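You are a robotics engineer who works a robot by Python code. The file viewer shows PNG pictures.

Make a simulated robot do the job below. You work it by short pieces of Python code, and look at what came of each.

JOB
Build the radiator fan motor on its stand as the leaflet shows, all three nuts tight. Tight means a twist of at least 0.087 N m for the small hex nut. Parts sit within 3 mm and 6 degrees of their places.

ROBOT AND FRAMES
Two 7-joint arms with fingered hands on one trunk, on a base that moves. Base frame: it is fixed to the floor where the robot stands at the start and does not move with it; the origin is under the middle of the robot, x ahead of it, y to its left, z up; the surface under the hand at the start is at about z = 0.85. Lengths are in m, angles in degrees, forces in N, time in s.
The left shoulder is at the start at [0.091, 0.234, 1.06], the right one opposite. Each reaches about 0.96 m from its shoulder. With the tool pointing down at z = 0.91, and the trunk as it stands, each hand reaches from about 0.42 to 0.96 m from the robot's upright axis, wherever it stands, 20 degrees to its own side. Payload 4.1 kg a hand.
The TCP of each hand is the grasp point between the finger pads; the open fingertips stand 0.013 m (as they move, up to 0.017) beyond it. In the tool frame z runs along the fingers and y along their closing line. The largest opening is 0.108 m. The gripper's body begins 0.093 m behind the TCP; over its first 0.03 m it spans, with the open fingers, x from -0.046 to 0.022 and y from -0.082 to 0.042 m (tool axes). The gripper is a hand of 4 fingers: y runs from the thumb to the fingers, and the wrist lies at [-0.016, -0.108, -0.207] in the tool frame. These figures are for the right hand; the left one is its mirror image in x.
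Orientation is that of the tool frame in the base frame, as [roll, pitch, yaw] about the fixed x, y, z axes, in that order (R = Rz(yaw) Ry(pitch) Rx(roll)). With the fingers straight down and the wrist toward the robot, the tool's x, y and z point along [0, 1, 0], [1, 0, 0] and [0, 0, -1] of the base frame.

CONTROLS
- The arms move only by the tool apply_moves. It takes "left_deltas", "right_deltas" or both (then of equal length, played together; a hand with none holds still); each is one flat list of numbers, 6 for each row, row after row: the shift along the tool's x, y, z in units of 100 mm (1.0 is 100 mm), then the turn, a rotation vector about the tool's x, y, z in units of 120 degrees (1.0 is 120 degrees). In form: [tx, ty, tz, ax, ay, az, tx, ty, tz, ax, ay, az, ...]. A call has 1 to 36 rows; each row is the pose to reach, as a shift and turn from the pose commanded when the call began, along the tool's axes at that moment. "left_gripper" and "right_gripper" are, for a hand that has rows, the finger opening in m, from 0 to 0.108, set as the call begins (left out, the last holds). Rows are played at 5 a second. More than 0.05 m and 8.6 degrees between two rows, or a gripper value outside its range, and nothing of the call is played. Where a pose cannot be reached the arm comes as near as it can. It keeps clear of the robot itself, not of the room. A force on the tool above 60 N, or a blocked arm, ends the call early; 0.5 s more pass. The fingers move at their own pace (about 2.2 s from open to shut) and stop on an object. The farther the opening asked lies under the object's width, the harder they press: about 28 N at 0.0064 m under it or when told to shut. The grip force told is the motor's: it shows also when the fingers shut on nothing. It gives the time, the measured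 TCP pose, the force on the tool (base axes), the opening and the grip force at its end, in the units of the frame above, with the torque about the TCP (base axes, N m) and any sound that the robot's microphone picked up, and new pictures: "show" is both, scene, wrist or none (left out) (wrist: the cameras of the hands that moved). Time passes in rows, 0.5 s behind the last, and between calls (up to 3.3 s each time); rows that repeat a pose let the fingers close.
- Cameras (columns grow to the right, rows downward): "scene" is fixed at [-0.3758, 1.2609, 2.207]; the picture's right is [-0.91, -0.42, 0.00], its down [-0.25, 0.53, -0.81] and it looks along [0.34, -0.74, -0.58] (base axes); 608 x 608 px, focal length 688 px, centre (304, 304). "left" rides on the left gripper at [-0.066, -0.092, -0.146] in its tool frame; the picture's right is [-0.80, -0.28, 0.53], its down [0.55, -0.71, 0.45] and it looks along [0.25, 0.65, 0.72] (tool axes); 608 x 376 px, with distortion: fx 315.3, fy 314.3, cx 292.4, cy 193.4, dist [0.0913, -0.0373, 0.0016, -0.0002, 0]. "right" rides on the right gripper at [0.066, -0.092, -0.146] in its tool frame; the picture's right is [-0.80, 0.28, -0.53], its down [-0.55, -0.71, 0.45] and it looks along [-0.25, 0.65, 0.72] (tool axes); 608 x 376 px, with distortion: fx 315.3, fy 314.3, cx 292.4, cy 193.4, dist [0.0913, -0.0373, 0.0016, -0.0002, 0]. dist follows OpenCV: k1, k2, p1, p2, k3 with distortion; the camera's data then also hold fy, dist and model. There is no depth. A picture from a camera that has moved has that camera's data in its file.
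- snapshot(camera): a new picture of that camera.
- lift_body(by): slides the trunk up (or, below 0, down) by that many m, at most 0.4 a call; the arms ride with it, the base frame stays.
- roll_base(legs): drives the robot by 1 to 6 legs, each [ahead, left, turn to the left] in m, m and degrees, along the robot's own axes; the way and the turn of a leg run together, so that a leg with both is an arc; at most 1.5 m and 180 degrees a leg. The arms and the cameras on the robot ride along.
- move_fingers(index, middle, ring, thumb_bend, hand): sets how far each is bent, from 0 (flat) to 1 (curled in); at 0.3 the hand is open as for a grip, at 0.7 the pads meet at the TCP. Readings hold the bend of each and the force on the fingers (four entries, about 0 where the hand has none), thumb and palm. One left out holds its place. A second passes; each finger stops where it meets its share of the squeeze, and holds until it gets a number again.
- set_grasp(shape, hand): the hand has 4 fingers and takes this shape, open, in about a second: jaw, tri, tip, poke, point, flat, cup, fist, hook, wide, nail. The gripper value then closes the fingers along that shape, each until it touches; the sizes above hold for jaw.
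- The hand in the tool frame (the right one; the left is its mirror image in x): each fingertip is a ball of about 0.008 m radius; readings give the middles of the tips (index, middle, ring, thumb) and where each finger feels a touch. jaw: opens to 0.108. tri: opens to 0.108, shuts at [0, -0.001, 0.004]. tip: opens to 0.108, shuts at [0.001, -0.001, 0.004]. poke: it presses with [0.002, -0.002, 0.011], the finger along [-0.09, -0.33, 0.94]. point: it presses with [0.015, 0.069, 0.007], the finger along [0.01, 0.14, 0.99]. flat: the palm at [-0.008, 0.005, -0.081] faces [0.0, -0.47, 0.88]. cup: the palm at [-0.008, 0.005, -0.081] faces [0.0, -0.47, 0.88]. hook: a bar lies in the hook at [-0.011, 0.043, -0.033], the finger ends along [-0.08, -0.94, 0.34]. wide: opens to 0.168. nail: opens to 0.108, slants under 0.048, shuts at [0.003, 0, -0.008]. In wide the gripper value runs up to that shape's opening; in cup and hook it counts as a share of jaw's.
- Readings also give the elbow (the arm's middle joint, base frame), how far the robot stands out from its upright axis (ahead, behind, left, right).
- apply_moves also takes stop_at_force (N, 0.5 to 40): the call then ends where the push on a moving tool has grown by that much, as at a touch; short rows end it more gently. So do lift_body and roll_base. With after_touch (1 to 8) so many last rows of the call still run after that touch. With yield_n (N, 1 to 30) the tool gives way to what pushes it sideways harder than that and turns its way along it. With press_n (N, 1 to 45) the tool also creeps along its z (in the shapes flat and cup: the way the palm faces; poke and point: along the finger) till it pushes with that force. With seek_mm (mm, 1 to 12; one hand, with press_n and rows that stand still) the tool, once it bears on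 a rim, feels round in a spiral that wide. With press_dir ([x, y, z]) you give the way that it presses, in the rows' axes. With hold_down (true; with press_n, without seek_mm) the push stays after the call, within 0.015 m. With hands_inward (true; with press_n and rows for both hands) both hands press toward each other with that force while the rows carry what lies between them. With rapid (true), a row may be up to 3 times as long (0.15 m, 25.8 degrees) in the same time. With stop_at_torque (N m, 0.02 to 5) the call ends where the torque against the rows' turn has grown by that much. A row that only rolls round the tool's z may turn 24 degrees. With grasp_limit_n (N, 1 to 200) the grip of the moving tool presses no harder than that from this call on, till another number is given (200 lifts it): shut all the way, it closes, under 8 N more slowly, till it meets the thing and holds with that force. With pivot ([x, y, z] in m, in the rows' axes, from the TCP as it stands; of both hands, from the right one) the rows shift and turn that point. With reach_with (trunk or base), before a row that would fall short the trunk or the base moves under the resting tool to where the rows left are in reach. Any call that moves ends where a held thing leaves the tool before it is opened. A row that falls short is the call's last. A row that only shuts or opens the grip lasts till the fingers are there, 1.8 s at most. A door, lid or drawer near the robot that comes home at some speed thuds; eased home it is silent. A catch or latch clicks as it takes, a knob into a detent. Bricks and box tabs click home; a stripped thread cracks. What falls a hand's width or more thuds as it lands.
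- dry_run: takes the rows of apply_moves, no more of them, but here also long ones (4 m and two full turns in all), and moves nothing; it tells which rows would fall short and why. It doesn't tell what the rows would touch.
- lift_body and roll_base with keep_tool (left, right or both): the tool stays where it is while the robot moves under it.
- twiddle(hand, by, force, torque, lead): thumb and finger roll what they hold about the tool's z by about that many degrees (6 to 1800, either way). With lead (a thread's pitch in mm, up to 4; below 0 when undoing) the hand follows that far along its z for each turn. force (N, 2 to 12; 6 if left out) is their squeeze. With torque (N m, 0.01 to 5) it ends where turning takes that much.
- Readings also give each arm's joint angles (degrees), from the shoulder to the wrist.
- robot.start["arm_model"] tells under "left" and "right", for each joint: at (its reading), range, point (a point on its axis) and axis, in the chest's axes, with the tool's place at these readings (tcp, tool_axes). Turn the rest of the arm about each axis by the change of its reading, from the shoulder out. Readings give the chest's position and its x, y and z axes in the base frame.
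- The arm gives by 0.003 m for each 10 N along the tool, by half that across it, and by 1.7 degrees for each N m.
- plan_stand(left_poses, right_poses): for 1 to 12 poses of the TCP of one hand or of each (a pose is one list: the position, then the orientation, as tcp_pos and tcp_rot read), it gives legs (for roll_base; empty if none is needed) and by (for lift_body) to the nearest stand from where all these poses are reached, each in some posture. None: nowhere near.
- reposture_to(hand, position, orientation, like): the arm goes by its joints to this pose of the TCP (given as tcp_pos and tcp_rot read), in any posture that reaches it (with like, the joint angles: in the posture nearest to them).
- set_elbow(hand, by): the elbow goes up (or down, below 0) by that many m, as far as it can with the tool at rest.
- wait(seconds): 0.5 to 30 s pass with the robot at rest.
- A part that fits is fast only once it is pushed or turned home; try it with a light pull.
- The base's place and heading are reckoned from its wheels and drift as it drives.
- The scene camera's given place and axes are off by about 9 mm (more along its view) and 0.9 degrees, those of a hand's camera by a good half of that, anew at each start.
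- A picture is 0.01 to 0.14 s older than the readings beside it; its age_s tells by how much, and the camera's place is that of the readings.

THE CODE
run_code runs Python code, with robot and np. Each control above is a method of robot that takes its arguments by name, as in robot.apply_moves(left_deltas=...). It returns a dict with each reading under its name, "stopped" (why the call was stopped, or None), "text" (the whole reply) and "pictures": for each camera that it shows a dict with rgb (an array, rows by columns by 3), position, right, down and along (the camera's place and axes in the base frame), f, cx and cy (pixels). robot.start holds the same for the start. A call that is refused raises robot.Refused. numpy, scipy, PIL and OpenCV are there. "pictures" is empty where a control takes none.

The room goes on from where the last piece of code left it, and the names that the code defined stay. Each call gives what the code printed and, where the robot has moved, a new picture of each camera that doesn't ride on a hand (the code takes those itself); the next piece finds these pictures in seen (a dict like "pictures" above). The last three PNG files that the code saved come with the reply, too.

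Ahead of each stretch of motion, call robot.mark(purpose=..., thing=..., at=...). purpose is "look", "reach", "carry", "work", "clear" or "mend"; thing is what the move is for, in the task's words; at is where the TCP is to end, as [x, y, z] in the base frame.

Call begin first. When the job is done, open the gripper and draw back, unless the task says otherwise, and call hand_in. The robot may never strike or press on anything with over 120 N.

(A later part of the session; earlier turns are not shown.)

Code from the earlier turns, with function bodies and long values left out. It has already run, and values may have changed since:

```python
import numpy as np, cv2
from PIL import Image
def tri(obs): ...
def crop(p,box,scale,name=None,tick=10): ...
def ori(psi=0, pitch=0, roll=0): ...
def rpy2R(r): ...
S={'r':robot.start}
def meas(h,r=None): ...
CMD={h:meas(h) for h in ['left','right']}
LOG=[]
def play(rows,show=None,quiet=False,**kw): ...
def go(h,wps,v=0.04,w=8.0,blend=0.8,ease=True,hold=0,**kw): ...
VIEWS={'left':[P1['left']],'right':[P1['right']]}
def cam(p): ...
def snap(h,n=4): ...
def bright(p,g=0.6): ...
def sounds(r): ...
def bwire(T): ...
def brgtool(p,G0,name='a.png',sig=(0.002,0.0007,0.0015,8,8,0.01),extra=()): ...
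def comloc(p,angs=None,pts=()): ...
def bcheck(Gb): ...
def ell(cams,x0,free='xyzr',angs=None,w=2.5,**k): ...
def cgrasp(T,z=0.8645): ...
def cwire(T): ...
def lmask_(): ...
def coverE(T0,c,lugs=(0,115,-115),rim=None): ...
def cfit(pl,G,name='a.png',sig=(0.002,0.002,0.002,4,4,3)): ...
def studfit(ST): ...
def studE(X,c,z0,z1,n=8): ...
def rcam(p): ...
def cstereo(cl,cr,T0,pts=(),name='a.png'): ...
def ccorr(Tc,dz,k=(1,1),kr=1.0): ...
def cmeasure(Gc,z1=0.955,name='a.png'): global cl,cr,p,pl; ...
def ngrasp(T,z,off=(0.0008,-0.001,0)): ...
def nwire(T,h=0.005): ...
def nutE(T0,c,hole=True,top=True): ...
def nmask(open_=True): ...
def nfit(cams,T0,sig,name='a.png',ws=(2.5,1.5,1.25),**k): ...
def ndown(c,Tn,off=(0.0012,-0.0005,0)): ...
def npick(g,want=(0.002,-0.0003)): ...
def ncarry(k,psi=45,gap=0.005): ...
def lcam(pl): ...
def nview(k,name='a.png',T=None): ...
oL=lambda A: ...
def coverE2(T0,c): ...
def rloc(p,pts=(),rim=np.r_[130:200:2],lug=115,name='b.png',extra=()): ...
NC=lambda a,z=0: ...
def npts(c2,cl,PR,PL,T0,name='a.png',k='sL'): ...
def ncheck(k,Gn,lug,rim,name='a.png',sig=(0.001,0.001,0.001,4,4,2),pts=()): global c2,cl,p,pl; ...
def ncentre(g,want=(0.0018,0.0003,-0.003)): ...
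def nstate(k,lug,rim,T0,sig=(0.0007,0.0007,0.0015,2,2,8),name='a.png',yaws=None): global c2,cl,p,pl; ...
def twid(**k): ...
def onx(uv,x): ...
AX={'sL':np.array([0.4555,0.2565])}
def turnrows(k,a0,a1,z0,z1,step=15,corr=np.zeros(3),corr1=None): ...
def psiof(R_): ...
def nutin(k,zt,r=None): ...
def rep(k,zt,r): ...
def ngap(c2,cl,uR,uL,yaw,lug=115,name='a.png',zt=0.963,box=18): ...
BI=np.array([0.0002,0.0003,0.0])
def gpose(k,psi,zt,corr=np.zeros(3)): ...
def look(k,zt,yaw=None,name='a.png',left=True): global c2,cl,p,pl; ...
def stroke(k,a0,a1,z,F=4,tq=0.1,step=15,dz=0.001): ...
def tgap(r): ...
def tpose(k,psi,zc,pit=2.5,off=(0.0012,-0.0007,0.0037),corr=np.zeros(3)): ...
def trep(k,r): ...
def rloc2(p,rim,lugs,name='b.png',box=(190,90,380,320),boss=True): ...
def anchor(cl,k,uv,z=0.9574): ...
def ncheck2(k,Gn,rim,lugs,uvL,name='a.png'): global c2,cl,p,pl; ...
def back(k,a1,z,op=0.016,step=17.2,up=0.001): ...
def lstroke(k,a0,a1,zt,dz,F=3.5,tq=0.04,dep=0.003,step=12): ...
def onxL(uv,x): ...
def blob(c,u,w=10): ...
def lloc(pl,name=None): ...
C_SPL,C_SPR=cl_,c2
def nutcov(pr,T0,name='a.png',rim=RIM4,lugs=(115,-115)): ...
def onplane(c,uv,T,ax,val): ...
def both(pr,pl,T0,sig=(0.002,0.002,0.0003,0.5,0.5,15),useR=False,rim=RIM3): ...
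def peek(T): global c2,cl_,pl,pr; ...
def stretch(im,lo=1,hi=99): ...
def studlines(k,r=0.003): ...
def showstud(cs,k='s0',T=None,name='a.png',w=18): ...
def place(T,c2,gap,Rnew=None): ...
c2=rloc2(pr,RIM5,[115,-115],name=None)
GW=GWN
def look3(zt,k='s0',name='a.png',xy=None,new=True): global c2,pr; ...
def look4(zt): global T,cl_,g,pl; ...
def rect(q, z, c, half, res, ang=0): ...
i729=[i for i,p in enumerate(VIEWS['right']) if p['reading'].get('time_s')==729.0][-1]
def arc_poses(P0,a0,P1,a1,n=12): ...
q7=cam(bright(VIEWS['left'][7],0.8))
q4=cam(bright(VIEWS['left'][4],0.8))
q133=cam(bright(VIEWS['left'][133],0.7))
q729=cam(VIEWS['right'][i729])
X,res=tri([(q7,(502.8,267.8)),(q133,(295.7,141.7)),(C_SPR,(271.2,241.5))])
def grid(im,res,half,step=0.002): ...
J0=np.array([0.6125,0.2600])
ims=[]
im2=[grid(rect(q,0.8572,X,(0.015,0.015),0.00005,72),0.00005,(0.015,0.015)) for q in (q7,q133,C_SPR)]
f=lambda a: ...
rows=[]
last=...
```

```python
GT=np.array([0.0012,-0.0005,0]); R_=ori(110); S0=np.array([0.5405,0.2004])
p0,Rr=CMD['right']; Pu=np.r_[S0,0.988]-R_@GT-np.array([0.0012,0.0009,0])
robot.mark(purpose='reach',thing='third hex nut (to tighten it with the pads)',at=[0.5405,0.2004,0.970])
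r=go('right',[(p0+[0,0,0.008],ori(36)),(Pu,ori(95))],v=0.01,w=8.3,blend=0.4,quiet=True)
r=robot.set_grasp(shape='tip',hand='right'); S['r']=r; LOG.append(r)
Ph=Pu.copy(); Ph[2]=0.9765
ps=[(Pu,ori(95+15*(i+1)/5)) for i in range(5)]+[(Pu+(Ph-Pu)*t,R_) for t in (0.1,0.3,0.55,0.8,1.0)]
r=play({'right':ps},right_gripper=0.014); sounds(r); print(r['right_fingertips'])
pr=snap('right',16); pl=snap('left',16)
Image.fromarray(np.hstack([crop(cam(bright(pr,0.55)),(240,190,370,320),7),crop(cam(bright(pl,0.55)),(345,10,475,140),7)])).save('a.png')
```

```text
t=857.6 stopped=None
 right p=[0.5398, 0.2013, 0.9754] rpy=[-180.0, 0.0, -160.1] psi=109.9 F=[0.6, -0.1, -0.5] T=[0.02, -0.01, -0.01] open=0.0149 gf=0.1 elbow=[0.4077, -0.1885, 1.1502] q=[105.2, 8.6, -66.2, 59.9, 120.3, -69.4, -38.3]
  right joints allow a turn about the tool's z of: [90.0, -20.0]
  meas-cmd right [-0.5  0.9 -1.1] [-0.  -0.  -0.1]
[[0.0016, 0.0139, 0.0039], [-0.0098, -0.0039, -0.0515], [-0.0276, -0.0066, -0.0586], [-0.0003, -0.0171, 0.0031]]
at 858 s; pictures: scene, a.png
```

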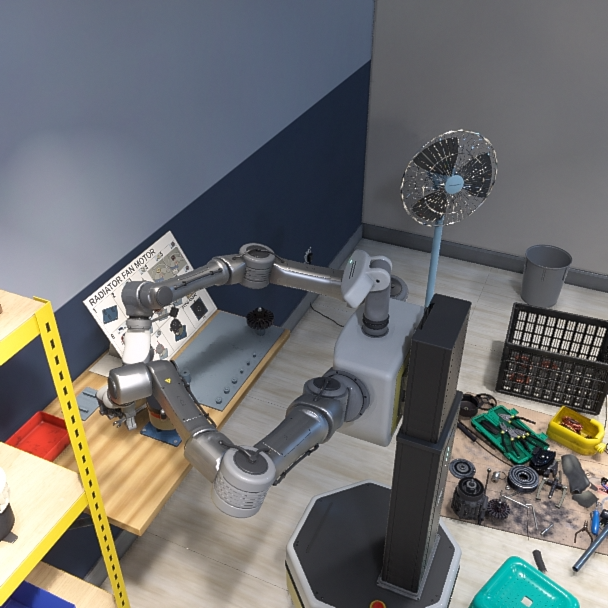

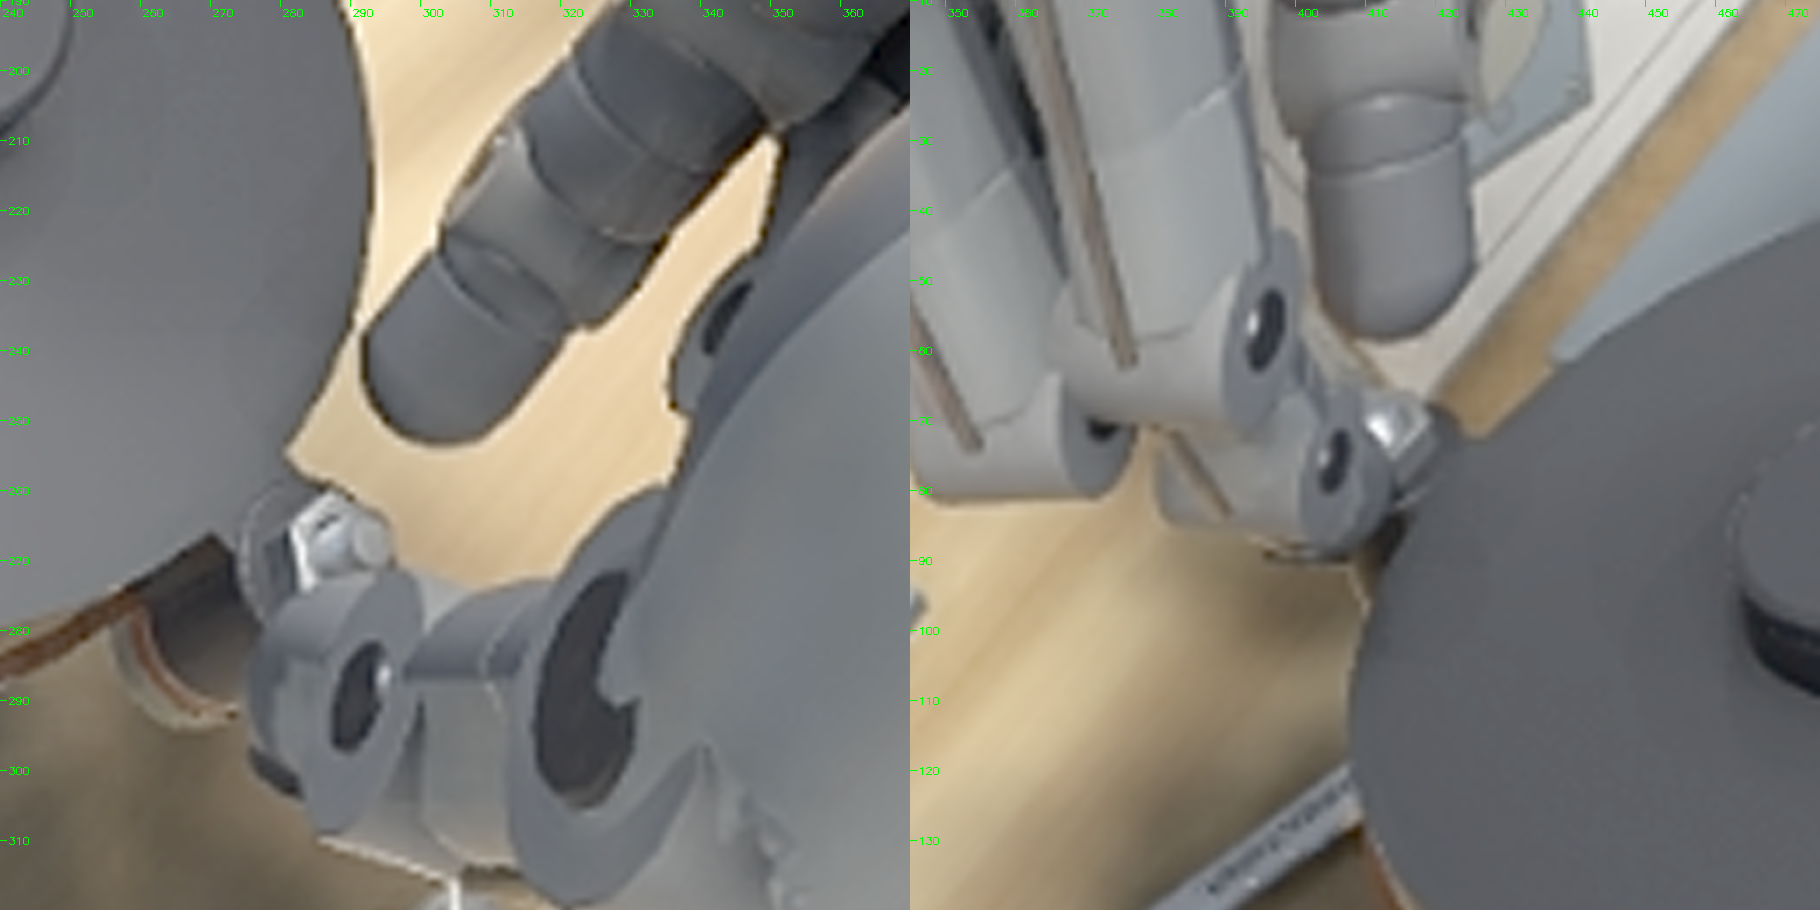

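```python
import inspect
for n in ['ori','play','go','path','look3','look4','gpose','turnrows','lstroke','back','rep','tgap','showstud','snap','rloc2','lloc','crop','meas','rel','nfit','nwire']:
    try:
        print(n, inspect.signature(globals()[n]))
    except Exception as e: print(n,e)
print(S['r']['text'])
print(GT,GW,S0,CMD['right'])
pr=snap('right','r_now'); pl=snap('left','l_now')
```

```text
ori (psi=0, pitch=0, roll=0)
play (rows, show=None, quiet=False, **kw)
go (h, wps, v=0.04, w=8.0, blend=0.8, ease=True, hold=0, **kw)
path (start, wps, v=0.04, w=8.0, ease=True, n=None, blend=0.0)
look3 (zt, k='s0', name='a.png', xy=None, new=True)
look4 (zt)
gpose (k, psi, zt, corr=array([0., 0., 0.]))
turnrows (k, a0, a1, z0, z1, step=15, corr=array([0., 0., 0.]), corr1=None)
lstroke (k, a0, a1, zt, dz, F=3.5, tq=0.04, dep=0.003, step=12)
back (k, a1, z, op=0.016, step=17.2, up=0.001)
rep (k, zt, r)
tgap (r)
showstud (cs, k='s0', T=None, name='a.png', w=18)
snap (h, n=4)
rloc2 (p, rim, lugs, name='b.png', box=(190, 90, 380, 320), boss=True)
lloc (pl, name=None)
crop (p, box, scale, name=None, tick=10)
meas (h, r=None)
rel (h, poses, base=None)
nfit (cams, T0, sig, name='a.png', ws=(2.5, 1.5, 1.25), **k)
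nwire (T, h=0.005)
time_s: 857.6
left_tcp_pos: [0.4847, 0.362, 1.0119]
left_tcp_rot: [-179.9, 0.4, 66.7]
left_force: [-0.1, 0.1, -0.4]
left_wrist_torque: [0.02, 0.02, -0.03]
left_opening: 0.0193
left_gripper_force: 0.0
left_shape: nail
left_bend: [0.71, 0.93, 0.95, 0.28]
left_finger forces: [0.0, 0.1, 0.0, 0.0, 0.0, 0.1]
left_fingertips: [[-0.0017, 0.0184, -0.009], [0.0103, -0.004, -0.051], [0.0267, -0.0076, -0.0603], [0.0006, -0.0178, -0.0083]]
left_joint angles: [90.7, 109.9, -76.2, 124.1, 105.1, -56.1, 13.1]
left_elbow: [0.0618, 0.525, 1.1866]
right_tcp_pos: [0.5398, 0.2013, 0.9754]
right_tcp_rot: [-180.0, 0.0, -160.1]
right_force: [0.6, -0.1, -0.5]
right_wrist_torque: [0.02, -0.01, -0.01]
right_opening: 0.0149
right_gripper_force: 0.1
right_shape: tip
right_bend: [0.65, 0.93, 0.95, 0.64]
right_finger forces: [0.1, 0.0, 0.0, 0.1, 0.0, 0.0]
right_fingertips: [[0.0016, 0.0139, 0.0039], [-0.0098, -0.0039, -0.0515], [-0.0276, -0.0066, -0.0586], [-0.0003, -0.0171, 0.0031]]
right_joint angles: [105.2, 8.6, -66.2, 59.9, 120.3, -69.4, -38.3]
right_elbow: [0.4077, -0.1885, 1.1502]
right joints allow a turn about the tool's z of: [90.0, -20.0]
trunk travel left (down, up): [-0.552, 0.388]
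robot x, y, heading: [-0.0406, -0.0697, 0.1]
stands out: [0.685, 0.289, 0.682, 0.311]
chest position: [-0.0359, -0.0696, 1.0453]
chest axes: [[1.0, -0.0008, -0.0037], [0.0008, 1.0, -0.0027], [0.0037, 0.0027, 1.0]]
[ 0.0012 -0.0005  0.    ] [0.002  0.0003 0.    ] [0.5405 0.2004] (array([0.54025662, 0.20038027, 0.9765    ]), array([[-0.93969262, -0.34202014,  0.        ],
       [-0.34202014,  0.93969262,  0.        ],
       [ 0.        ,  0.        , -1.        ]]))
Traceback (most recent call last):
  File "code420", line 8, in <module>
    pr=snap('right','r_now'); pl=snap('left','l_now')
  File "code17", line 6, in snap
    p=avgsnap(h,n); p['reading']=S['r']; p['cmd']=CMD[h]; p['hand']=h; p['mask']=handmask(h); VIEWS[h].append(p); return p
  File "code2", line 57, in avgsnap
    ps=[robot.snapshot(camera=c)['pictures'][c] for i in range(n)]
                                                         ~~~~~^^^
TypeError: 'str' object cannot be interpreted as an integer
at 858 s; pictures: none, as the robot has not moved
```

```python
pr=snap('right',4); pl=snap('left',4)
from PIL import Image
ps=robot.snapshot(camera='scene')['pictures']['scene']
Image.fromarray(np.vstack([np.clip(pr['rgb'],0,255).astype(np.uint8),np.clip(pl['rgb'],0,255).astype(np.uint8)])).resize((1216,1504),Image.BICUBIC).save('a.png')
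Image.fromarray(ps['rgb']).resize((1216,1216),Image.BICUBIC).save('b.png')
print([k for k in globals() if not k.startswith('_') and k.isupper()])
```

```text
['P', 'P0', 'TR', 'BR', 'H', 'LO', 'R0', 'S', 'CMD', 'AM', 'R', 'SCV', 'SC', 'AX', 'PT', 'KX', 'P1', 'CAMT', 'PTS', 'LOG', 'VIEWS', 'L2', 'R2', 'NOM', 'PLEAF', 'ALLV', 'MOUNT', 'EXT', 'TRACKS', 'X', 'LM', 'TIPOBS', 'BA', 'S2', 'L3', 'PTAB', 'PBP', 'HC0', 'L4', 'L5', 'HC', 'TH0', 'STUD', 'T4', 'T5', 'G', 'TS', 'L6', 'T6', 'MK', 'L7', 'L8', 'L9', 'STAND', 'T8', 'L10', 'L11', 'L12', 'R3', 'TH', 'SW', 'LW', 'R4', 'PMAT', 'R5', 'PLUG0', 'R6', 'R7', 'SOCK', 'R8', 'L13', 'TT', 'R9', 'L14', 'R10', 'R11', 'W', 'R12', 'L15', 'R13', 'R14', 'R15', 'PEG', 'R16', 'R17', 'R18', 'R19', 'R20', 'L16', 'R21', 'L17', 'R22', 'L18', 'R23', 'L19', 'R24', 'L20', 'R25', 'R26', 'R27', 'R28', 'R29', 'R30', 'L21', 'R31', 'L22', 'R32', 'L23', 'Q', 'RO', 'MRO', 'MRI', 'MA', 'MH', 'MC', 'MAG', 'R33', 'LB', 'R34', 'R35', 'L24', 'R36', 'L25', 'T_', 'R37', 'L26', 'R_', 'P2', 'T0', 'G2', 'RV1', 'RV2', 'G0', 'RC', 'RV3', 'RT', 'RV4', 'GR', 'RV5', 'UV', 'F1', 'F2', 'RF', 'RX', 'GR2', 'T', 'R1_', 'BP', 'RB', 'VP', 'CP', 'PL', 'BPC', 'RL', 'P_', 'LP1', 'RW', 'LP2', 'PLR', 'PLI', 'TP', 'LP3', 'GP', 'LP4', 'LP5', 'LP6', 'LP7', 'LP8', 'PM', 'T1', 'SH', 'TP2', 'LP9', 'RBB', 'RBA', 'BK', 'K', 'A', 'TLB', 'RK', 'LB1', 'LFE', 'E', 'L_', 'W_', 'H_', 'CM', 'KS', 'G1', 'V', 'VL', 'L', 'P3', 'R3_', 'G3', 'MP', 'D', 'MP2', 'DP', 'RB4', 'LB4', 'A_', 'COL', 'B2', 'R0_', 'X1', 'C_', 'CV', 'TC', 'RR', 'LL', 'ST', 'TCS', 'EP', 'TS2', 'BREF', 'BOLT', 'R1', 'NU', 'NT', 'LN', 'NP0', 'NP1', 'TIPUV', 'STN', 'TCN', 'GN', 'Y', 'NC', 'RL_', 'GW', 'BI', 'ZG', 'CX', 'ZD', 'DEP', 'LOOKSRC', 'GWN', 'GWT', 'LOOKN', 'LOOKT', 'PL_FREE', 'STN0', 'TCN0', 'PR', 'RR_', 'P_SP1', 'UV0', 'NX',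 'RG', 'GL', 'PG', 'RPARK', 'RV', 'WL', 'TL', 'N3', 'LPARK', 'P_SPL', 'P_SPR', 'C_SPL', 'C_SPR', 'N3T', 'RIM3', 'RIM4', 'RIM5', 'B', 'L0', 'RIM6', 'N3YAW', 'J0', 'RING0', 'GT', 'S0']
at 858 s; pictures: a.png, b.png
```

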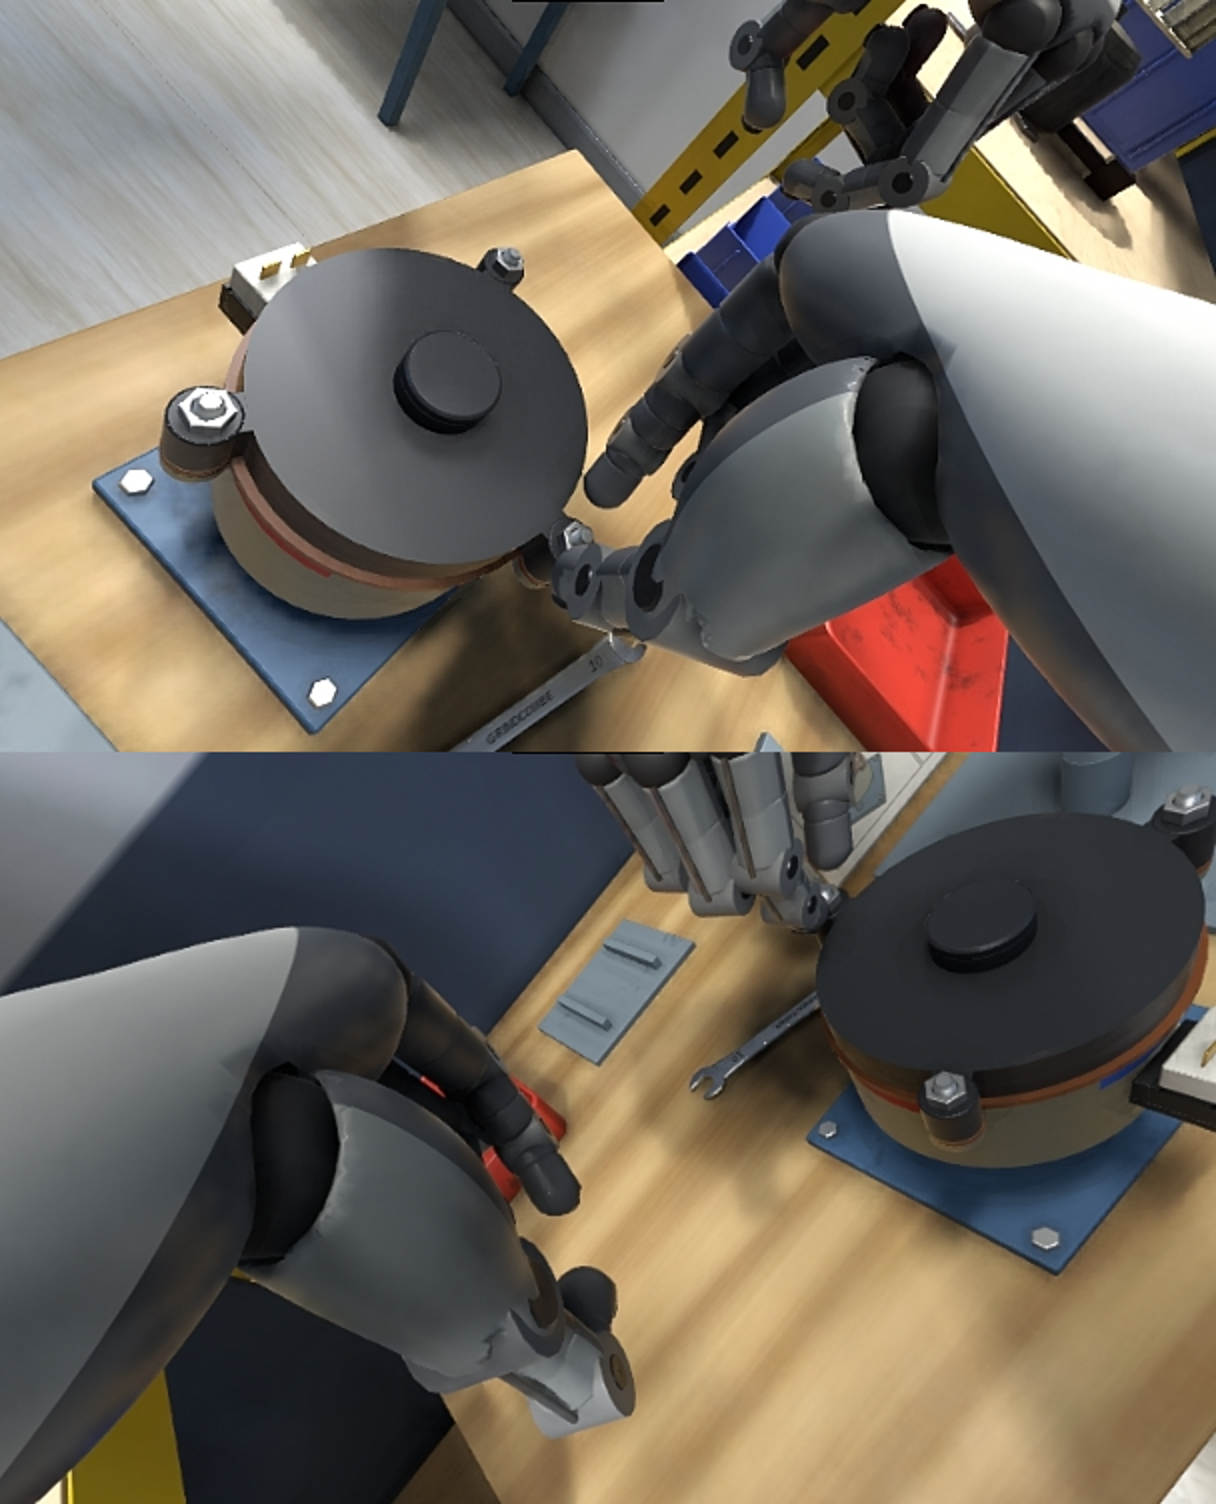

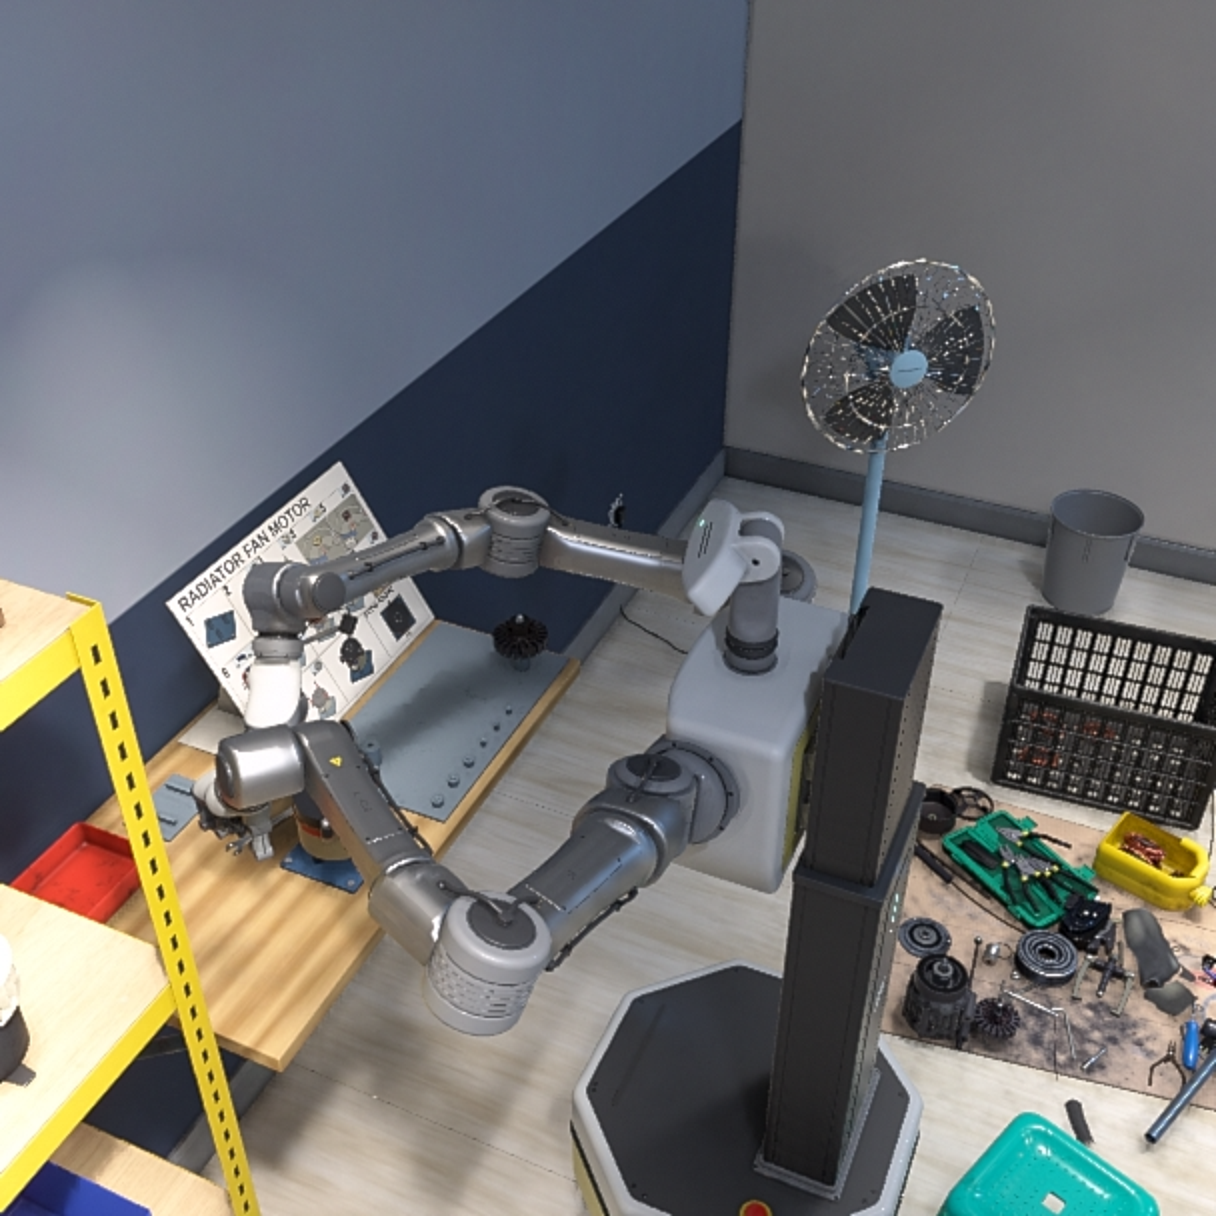

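```python
look4(0.9626)
print(c2['T'][0], meas('right')[0], c2['T'][0]-meas('right')[0], AX, BI)
```

```text
  nut [0.5407 0.2003 0.9625] yaw 49.5 in tool [ 0.6 -2.4 12.7] psi 110.1
localize d [ 0.6  0.6 -1.5] [-0.12 -0.16  0.19] res [[2.9, -1.1]]
[0.5403307  0.20286897 0.9751077 ] [0.5398 0.2013 0.9754] [ 0.0005307   0.00156897 -0.0002923 ] {'sL': array([0.4542, 0.2564]), 'sR': array([0.4536, 0.1452]), 's0': array([0.5394, 0.1995])} [0.0002 0.0003 0.    ]
at 858 s; pictures: a.png
```

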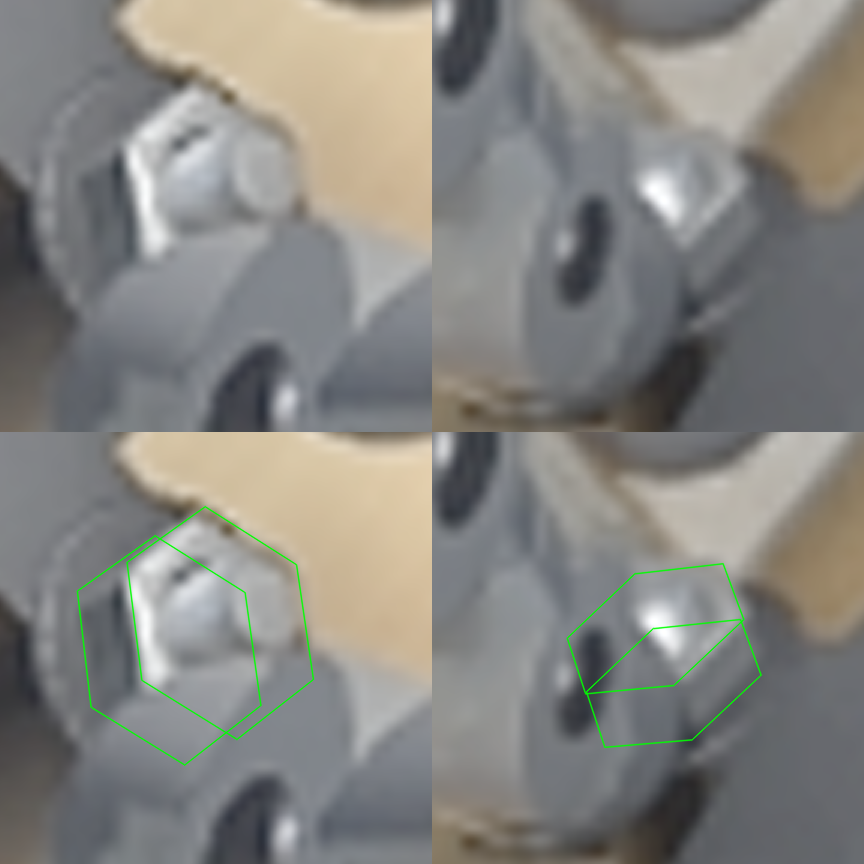

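```python
def rp(r,h='right'):
    p_,R_=meas(h,r)
    print('t %.1f'%r['time_s'],'stop',r['stopped'],'p',p_,'psi %.1f'%psiof(R_),'F',r[h+'_force'],'T',r[h+'_wrist_torque'],'open',r[h+'_opening'],'gf',r[h+'_gripper_force'],'ff',r[h+'_finger forces'],'\n   touch',r.get(h+'_touch'),'tips',[r[h+'_fingertips'][i] for i in (0,3)],'gap %.1f'%((r[h+'_fingertips'][0][1]-r[h+'_fingertips'][3][1])*1000)); sounds(r)
p0,R_=CMD['right']; p1=p0+R_@np.array([-0.0006,-0.0016,0.0054])
robot.mark(purpose='reach',thing='small hex nut 3',at=[float(v) for v in p1])
pm=p0+R_@np.array([-0.0006,-0.0016,0.003])
r=play({'right':[(pm,R_),(p1,R_)]},quiet=True); rp(r)
r=play({'right':[(p1,R_)]},quiet=True,right_gripper=0.0,grasp_limit_n=4); rp(r)
look4(0.9626)
```

```text
t 858.3 stop None p [0.5398 0.2001 0.97  ] psi 109.9 F [0.2, 0.5, -0.4] T [-0.02, 0.0, 0.02] open 0.0138 gf 0.1 ff [0.1, 0.0, 0.0, 0.1, 0.1, 0.1] 
   touch None tips [[0.0016, 0.0139, 0.0039], [0.0001, -0.0161, 0.0046]] gap 30.0
t 859.4 stop None p [0.5408 0.1992 0.9712] psi 109.9 F [1.0, -2.1, 1.9] T [-0.03, -0.02, -0.02] open 0.0041 gf 3.9 ff [2.1, 0.0, 0.0, 0.0, 3.8, 0.0] 
   touch [[0.001, 0.0028, 0.0071], None, None, [0.0008, -0.0031, 0.008]] tips [[0.0024, 0.0077, 0.0037], [0.0009, -0.0087, 0.0033]] gap 16.4
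  nut [0.5406 0.2006 0.9629] yaw 12.5 in tool [ 0.5 -0.5  8.2] psi 110.1
localize d [ 0.5  0.9 -1.7] [-0.18 -0.19  0.23] res [[2.2, -0.5]]
at 859 s; pictures: scene, a.png
```

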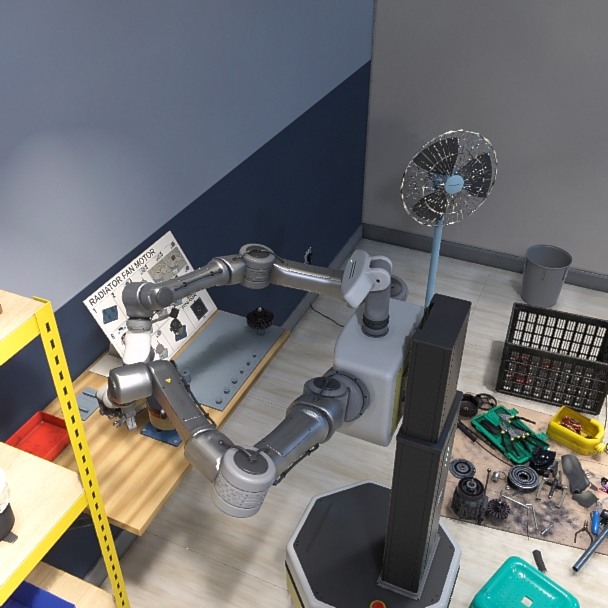

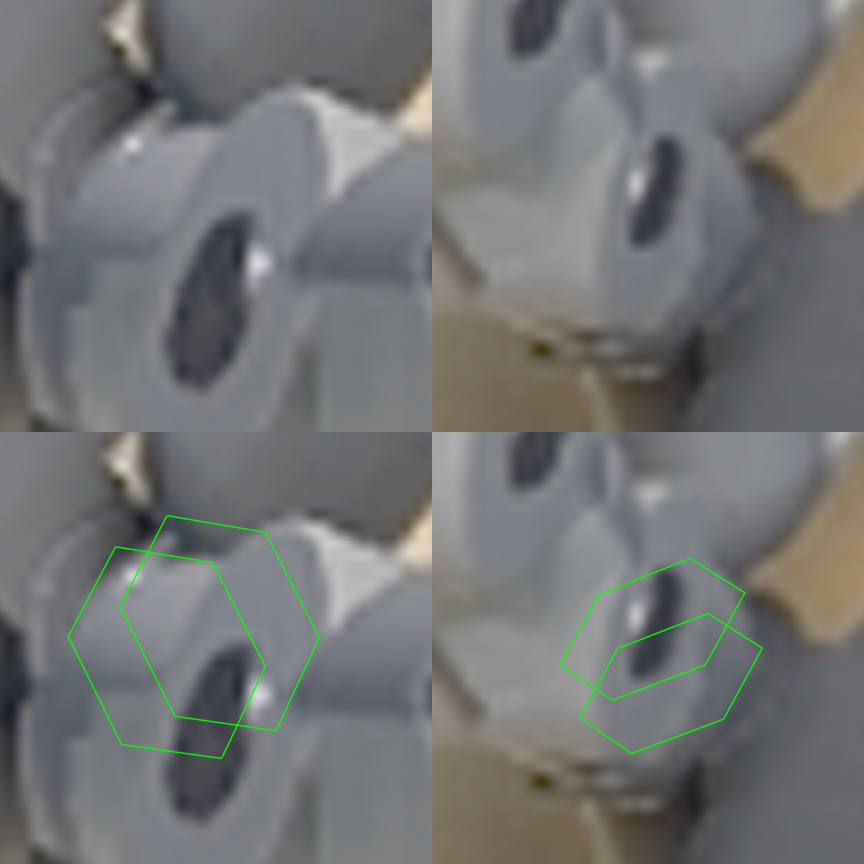

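```python
for i,r in enumerate(LOG):
    for h in ('right','left'):
        t=r.get(h+'_touch')
        if t and r.get(h+'_shape') in ('tip',) and (t[0] or t[3]):
            tp=r[h+'_fingertips']; s='%d t%.0f %s z%.4f op%.1f gf%.1f gap%.1f Fz%.1f '%(i,r['time_s'],h[0],r[h+'_tcp_pos'][2],r[h+'_opening']*1000,r[h+'_gripper_force'],(tp[0][1]-tp[3][1])*1000,r[h+'_force'][2])
            for j,f in ((0,0),(3,4)):
                if t[j]: 
                    d=(np.array(t[j])-tp[j])*1000; s+=' | %s f%.1f at %s rel %s r%.1f'%('I' if j==0 else 'T',r[h+'_finger forces'][f],(np.array(t[j])*1000).round(1),d.round(1),np.linalg.norm(d))
            print(s)
```

```text
] r9.9
45 t112 r z0.8691 op28.8 gf0.1 gap44.5 Fz1.5  | I f2.6 at [ 2.4 22.2 12.6] rel [ 1.8 -0.3  9. ] r9.2
46 t114 r z0.8718 op9.6 gf8.0 gap19.1 Fz3.3  | I f7.0 at [-1.4  8.1 10.1] rel [-2.9 -0.3  7.1] r7.7 | T f4.8 at [ -2.1 -13.5  10.8] rel [-2.9 -2.8  9.4] r10.2
50 t120 r z0.8730 op20.8 gf8.4 gap32.0 Fz-0.3  | I f7.0 at [1.1 8.9 4.5] rel [-0.4 -5.   0.1] r5.0 | T f7.0 at [  0.5 -12.5   3.2] rel [1.7 5.6 0.8] r5.9
51 t125 r z0.9225 op18.0 gf8.1 gap33.1 Fz0.1  | I f6.0 at [0.9 9.8 3.9] rel [-0.8 -5.3  0. ] r5.4 | T f6.0 at [ -0.3 -11.1   2.4] rel [-0.6  6.9 -0.4] r6.9
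52 t126 r z0.9081 op18.0 gf7.7 gap33.1 Fz0.8  | I f7.1 at [0.5 9.9 4.7] rel [-1.2 -5.2  0.8] r5.4 | T f6.2 at [ -0.8 -11.7   3.5] rel [-1.1  6.3  0.7] r6.4
56 t131 r z0.9120 op0.0 gf7.8 gap12.4 Fz9.2  | I f11.1 at [ 3.8  4.1 10.6] rel [1.9 1.4 5.4] r5.9
59 t137 r z0.8822 op2.9 gf15.0 gap15.3 Fz-0.6  | I f11.1 at [2.3 2.3 4.5] rel [ 0.1 -4.1  1. ] r4.2 | T f11.2 at [ 1.4 -2.7  3.5] rel [-0.2  6.2  0. ] r6.2
60 t142 r z0.9727 op2.3 gf15.3 gap15.3 Fz-0.3  | I f13.6 at [1.9 2.3 3.9] rel [-0.3 -4.1  0.4] r4.1 | T f13.6 at [ 0.8 -1.9  2.6] rel [-0.8  7.  -0.9] r7.1
61 t144 r z0.9460 op2.3 gf14.9 gap15.3 Fz1.1  | I f15.6 at [1.6 1.9 4.1] rel [-0.6 -4.5  0.6] r4.6 | T f13.4 at [ 1.  -2.3  4.1] rel [-0.6  6.6  0.6] r6.7
65 t152 r z0.8819 op3.6 gf15.0 gap14.0 Fz0.5  | I f13.4 at [ 2.  -0.7  3.3] rel [ 0.2 -5.4 -1.2] r5.5 | T f13.3 at [ 1.1 -4.   2.9] rel [-0.3  5.3  1. ] r5.4
66 t153 r z0.9087 op2.7 gf15.4 gap14.0 Fz-0.4  | I f13.2 at [1.5 0.8 4.2] rel [-0.3 -3.9 -0.3] r3.9 | T f13.1 at [ 1.4 -3.7  3.3] rel [0.  5.6 1.4] r5.8
67 t157 r z0.9664 op2.9 gf14.9 gap14.0 Fz-1.4  | I f13.7 at [2.1 1.1 4.2] rel [ 0.3 -3.6 -0.3] r3.6 | T f13.7 at [ 1.3 -3.3  3.4] rel [-0.1  6.   1.5] r6.2
68 t159 r z0.9447 op1.9 gf15.3 gap14.7 Fz0.0  | I f13.4 at [1.4 1.6 4.3] rel [-0.4 -3.1 -0.2] r3.1 | T f14.4 at [ 0.2 -4.6  2. ] rel [-0.6  5.4 -0.6] r5.5
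72 t166 r z0.8840 op1.2 gf14.7 gap14.9 Fz0.3  | I f12.0 at [2.7 1.5 4.1] rel [-0.8 -3.9 -0.3] r4.0 | T f12.0 at [ 1.4 -2.1  3.1] rel [ 0.3  7.4 -0.1] r7.4
73 t173 r z0.9712 op0.0 gf14.7 gap15.2 Fz-0.6  | I f14.0 at [0.2 2.5 4.5] rel [-1.2 -3.2  0.3] r3.4 | T f14.1 at [ 1.8 -3.1  3.7] rel [0.7 6.4 0.5] r6.5
74 t175 r z0.9581 op0.1 gf15.4 gap15.2 Fz-0.4  | I f13.7 at [1.  1.9 3.4] rel [-0.4 -3.8 -0.8] r3.9 | T f13.9 at [ 0.9 -2.9  3.4] rel [-0.2  6.6  0.2] r6.6
75 t176 r z0.9471 op0.1 gf15.0 gap13.7 Fz0.8  | I f15.9 at [1.3 1.3 3.3] rel [-0.1 -4.4 -0.9] r4.5 | T f13.9 at [ 0.4 -3.7  2.7] rel [-0.5  4.3 -0.4] r4.3
79 t184 r z0.8836 op2.9 gf16.1 gap15.3 Fz0.7  | I f15.4 at [3.2 3.4 4.3] rel [ 1.2 -4.9  0.4] r5.1 | T f15.3 at [ 0.3 -1.4  3. ] rel [-1.   5.6  0. ] r5.7
80 t186 r z0.9038 op2.7 gf17.2 gap15.3 Fz-1.4  | I f15.2 at [1.5 3.2 4.2] rel [-0.5 -5.1  0.3] r5.1 | T f15.1 at [1.1 0.  2.9] rel [-0.2  7.  -0.1] r7.0
81 t190 r z0.9712 op1.7 gf17.3 gap14.9 Fz-0.2  | I f15.8 at [1.3 4.3 2.5] rel [ 0.3 -3.6 -0.8] r3.7 | T f14.8 at [ 0.6 -0.9  2.9] rel [-0.7  6.1 -0.1] r6.1
82 t192 r z0.9451 op2.2 gf16.7 gap15.1 Fz2.5  | I f16.0 at [1.9 3.5 3.1] rel [ 0.  -4.6 -1. ] r4.7 | T f17.0 at [ 0.5 -2.   5.1] rel [-0.8  5.   2.1] r5.5
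111 t255 r z0.8690 op4.1 gf6.5 gap25.4 Fz4.0  | I f1.8 at [1.5 6.  4.9] rel [-0.2 -6.1  0.2] r6.1 | T f5.9 at [  2.4 -13.5  11.1] rel [ 2.6 -0.2  7.3] r7.8
112 t256 r z0.8806 op7.6 gf9.1 gap23.2 Fz-0.3  | I f8.1 at [1.5 6.2 4.2] rel [ 0.5 -4.8  0.5] r4.9 | T f8.1 at [ 0.9 -6.3  2.9] rel [0.7 5.9 0.6] r6.0
113 t264 r z0.9602 op9.0 gf9.0 gap23.5 Fz-0.2  | I f7.9 at [1.  6.3 4.1] rel [ 0.  -4.7  0.4] r4.7 | T f7.8 at [ 1.1 -5.5  3.3] rel [0.9 7.  0.1] r7.1
114 t265 r z0.9552 op7.4 gf9.2 gap19.6 Fz1.2  | I f7.4 at [0.3 6.1 3.5] rel [-0.8 -2.5  0.9] r2.8 | T f7.7 at [ 1.  -6.5  3.1] rel [-0.3  4.5 -0.1] r4.5
115 t267 r z0.9553 op20.6 gf0.1 gap31.2 Fz1.4  | T f1.3 at [  3.2 -21.4  12.6] rel [ 2.6 -4.2  9.9] r11.1
117 t272 r z0.8697 op25.2 gf0.0 gap37.3 Fz1.0  | T f1.6 at [  2.8 -23.2  12.8] rel [ 3.2 -4.7 10. ] r11.5
118 t273 r z0.8702 op7.6 gf0.1 gap28.2 Fz7.1  | T f6.7 at [  4.2 -19.1  12.9] rel [ 4.  -4.4  9. ] r10.8
119 t274 r z0.8803 op3.7 gf8.9 gap22.3 Fz-0.3  | I f9.6 at [1.2 5.9 5.4] rel [-0.5 -4.6  0.7] r4.7 | T f9.6 at [ 1.4 -5.6  3.2] rel [ 2.   6.2 -0.2] r6.5
120 t278 r z0.9602 op3.1 gf9.3 gap22.3 Fz-0.6  | I f9.7 at [1.7 5.8 5.4] rel [ 0.  -4.7  0.7] r4.8 | T f9.7 at [ 1.1 -6.8  3.4] rel [1.7 5.  0. ] r5.3
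121 t278 r z0.9620 op2.5 gf9.2 gap23.1 Fz0.0  | I f9.4 at [1.7 5.5 4.3] rel [-0.3 -5.1 -0.5] r5.1 | T f9.4 at [ 1.1 -6.6  4. ] rel [ 0.9  5.9 -0.1] r6.0
122 t280 r z0.9585 op2.8 gf9.0 gap19.9 Fz0.7  | I f9.1 at [1.  4.9 3.7] rel [-0.2 -3.6 -0.7] r3.7 | T f10.3 at [ 1.7 -7.6  5.2] rel [0.9 3.8 2.4] r4.6
123 t280 r z0.9590 op2.9 gf8.8 gap19.9 Fz1.1  | I f9.2 at [1.5 4.5 3.4] rel [ 0.3 -4.  -1. ] r4.1 | T f11.1 at [ 1.2 -7.2  5.6] rel [0.4 4.2 2.8] r5.1
124 t282 r z0.9571 op2.8 gf8.8 gap15.6 Fz1.9  | I f7.6 at [1.7 6.2 4.5] rel [ 0.4 -0.8  1.2] r1.5 | T f8.7 at [ 1.1 -6.8  3.9] rel [0.7 1.8 1.7] r2.6
125 t283 r z0.9568 op3.2 gf9.0 gap15.6 Fz0.0  | I f8.0 at [1.1 5.7 4.5] rel [-0.2 -1.3  1.2] r1.8 | T f8.8 at [ 1.5 -5.3  4.2] rel [1.1 3.3 2. ] r4.0
126 t284 r z0.9568 op3.3 gf9.0 gap16.5 Fz2.3  | I f8.2 at [1.  5.9 4.4] rel [-0.9 -2.   0.7] r2.3 | T f10.4 at [ 1.2 -6.4  4.4] rel [0.8 2.2 2.2] r3.2
129 t293 r z0.8696 op25.0 gf0.1 gap38.3 Fz2.7  | T f2.7 at [  2.7 -23.   13.1] rel [ 3.3 -3.6 10.1] r11.2
130 t294 r z0.8710 op3.8 gf8.2 gap23.8 Fz5.9  | I f7.2 at [0.7 4.  5.6] rel [ 0.  -6.1  0.7] r6.1 | T f12.6 at [  2.2 -12.2   8.6] rel [2.  1.5 4.3] r5.0
131 t295 r z0.8815 op3.8 gf8.0 gap23.2 Fz-0.3  | I f9.0 at [1.6 5.2 5.2] rel [ 0.9 -4.9  0.3] r5.0 | T f9.0 at [-0.6 -7.   3.4] rel [-0.5  6.1 -0.7] r6.2
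132 t301 r z0.9602 op3.3 gf8.2 gap23.2 Fz0.3  | I f9.1 at [1.3 4.8 4.5] rel [ 0.6 -5.3 -0.4] r5.3 | T f9.1 at [-0.1 -7.4  3.3] rel [ 0.   5.7 -0.8] r5.8
133 t303 r z0.9599 op3.8 gf8.4 gap19.8 Fz-0.1  | I f7.9 at [1.2 4.6 4. ] rel [ 0.1 -3.8 -0.9] r3.9 | T f7.9 at [ 0.6 -6.8  4. ] rel [-0.6  4.6  1. ] r4.7
134 t304 r z0.9605 op4.3 gf7.8 gap21.3 Fz0.4  | I f7.6 at [1.  4.9 4.7] rel [-0.1 -3.5 -0.2] r3.5 | T f8.0 at [ 1.  -7.   4.2] rel [-0.1  5.9  1.3] r6.0
135 t305 r z0.9606 op3.6 gf8.4 gap17.7 Fz1.7  | I f7.0 at [1.4 5.3 4.2] rel [-0.9 -2.3  0.5] r2.5 | T f7.1 at [ 0.7 -7.   3.3] rel [0.4 3.1 0.4] r3.2
138 t313 r z0.8704 op23.1 gf0.1 gap38.1 Fz1.7  | T f1.0 at [  2.3 -22.6  13.4] rel [ 3.5 -3.8  9.9] r11.2
139 t315 r z0.8697 op9.5 gf7.7 gap24.2 Fz0.8  | I f6.9 at [0.9 6.9 4.7] rel [-0.5 -5.1  0.3] r5.1 | T f7.9 at [ 0.5 -7.2  5.2] rel [0.1 5.  2.5] r5.6
140 t316 r z0.8842 op9.9 gf8.1 gap24.0 Fz0.1  | I f6.6 at [1.1 6.5 3.7] rel [-0.3 -5.5 -0.7] r5.6 | T f6.5 at [ 1.6 -6.   4.2] rel [1.7 6.  1.2] r6.4
141 t321 r z0.9625 op9.6 gf8.2 gap23.1 Fz0.4  | I f7.0 at [0.7 6.6 4. ] rel [-0.7 -5.4 -0.4] r5.5 | T f6.9 at [ 2.  -4.5  3.9] rel [1.7 6.6 0.9] r6.9
142 t323 r z0.9565 op8.7 gf7.2 gap17.2 Fz1.8  | I f6.1 at [1.4 7.1 4.9] rel [-1.1 -1.9  1.9] r2.9 | T f6.1 at [ 1.4 -6.   2.9] rel [0.4 2.2 0.7] r2.3
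143 t324 r z0.9583 op8.3 gf7.9 gap17.2 Fz-1.1  | I f5.5 at [1.1 6.9 3. ] rel [ 0.4 -2.1 -0.1] r2.1 | T f5.4 at [ 1.3 -5.2  2. ] rel [ 0.3  3.  -0.2] r3.0
144 t325 r z0.9574 op9.4 gf8.1 gap17.2 Fz0.5  | I f5.6 at [0.9 8.  3.1] rel [ 0.2 -1.   0. ] r1.0 | T f5.3 at [ 2.2 -4.9  2.3] rel [1.2 3.3 0.1] r3.5
199 t483 r z0.9710 op18.2 gf0.1 gap34.5 Fz4.1  | T f0.3 at [  2.9 -20.1  13.3] rel [ 3.  -2.9 10.2] r11.0
200 t486 r z0.9722 op1.0 gf4.3 gap8.4 Fz6.0  | I f3.8 at [1.2 2.5 8.3] rel [-0.8 -1.   5. ] r5.2 | T f5.3 at [ 0.8 -6.2  9.5] rel [-1.  -1.3  7.7] r7.9
224 t542 r z0.9724 op1.8 gf5.1 gap9.7 Fz14.6  | I f16.6 at [1.8 1.  7.9] rel [-1.2 -2.5  4.5] r5.3 | T f9.0 at [ 0.8 -1.4  4.2] rel [-0.9  4.8  1.9] r5.2
225 t544 r z0.9666 op7.2 gf0.1 gap35.8 Fz0.1  | T f0.3 at [ -8.3 -21.7   7.4] rel [-5.8  1.1  2.6] r6.5
347 t859 r z0.9712 op4.1 gf3.9 gap16.4 Fz1.9  | I f2.1 at [1.  2.8 7.1] rel [-1.4 -4.9  3.4] r6.1 | T f3.8 at [ 0.8 -3.1  8. ] rel [-0.1  5.6  4.7] r7.3
at 859 s; pictures: none, as the robot has not moved
```

```python
p0,R_=CMD['right']; p1=p0+R_@np.array([-0.0005,0.0,0.0030])
robot.mark(purpose='reach',thing='small hex nut 3',at=[float(v) for v in p1])
r=play({'right':[(p0,R_),((p0+p1)/2,R_),(p1,R_)]},quiet=True,right_gripper=0.014); rp(r)
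r=play({'right':[(p1,R_)]},quiet=True,right_gripper=0.0,grasp_limit_n=6); rp(r)
look4(0.9626)
```

```text
t 861.5 stop None p [0.5405 0.2003 0.9679] psi 109.9 F [-0.9, -0.1, -0.6] T [-0.02, 0.02, 0.0] open 0.0141 gf 0.1 ff [0.0, 0.0, 0.0, 0.0, 0.0, 0.0] 
   touch None tips [[0.0011, 0.014, 0.0046], [0.0, -0.0148, 0.0031]] gap 28.8
t 862.4 stop None p [0.54   0.2003 0.9718] psi 109.8 F [1.1, 1.6, 3.3] T [-0.06, 0.07, 0.05] open 0.0001 gf 2.3 ff [2.0, 0.0, 0.1, 0.0, 0.1, 0.0] 
   touch [[-0.0001, 0.0015, 0.0043], None, None, None] tips [[0.0023, 0.0063, 0.0054], [0.0011, -0.0091, 0.0034]] gap 15.4
  nut [0.5404 0.2005 0.9625] yaw 7.4 in tool [ 0.7 -1.   8. ] psi 109.4
localize d [ 0.7  0.9 -1.8] [-0.16 -0.5   0.17] res [[4.1, -0.6]]
at 862 s; pictures: scene, a.png
```

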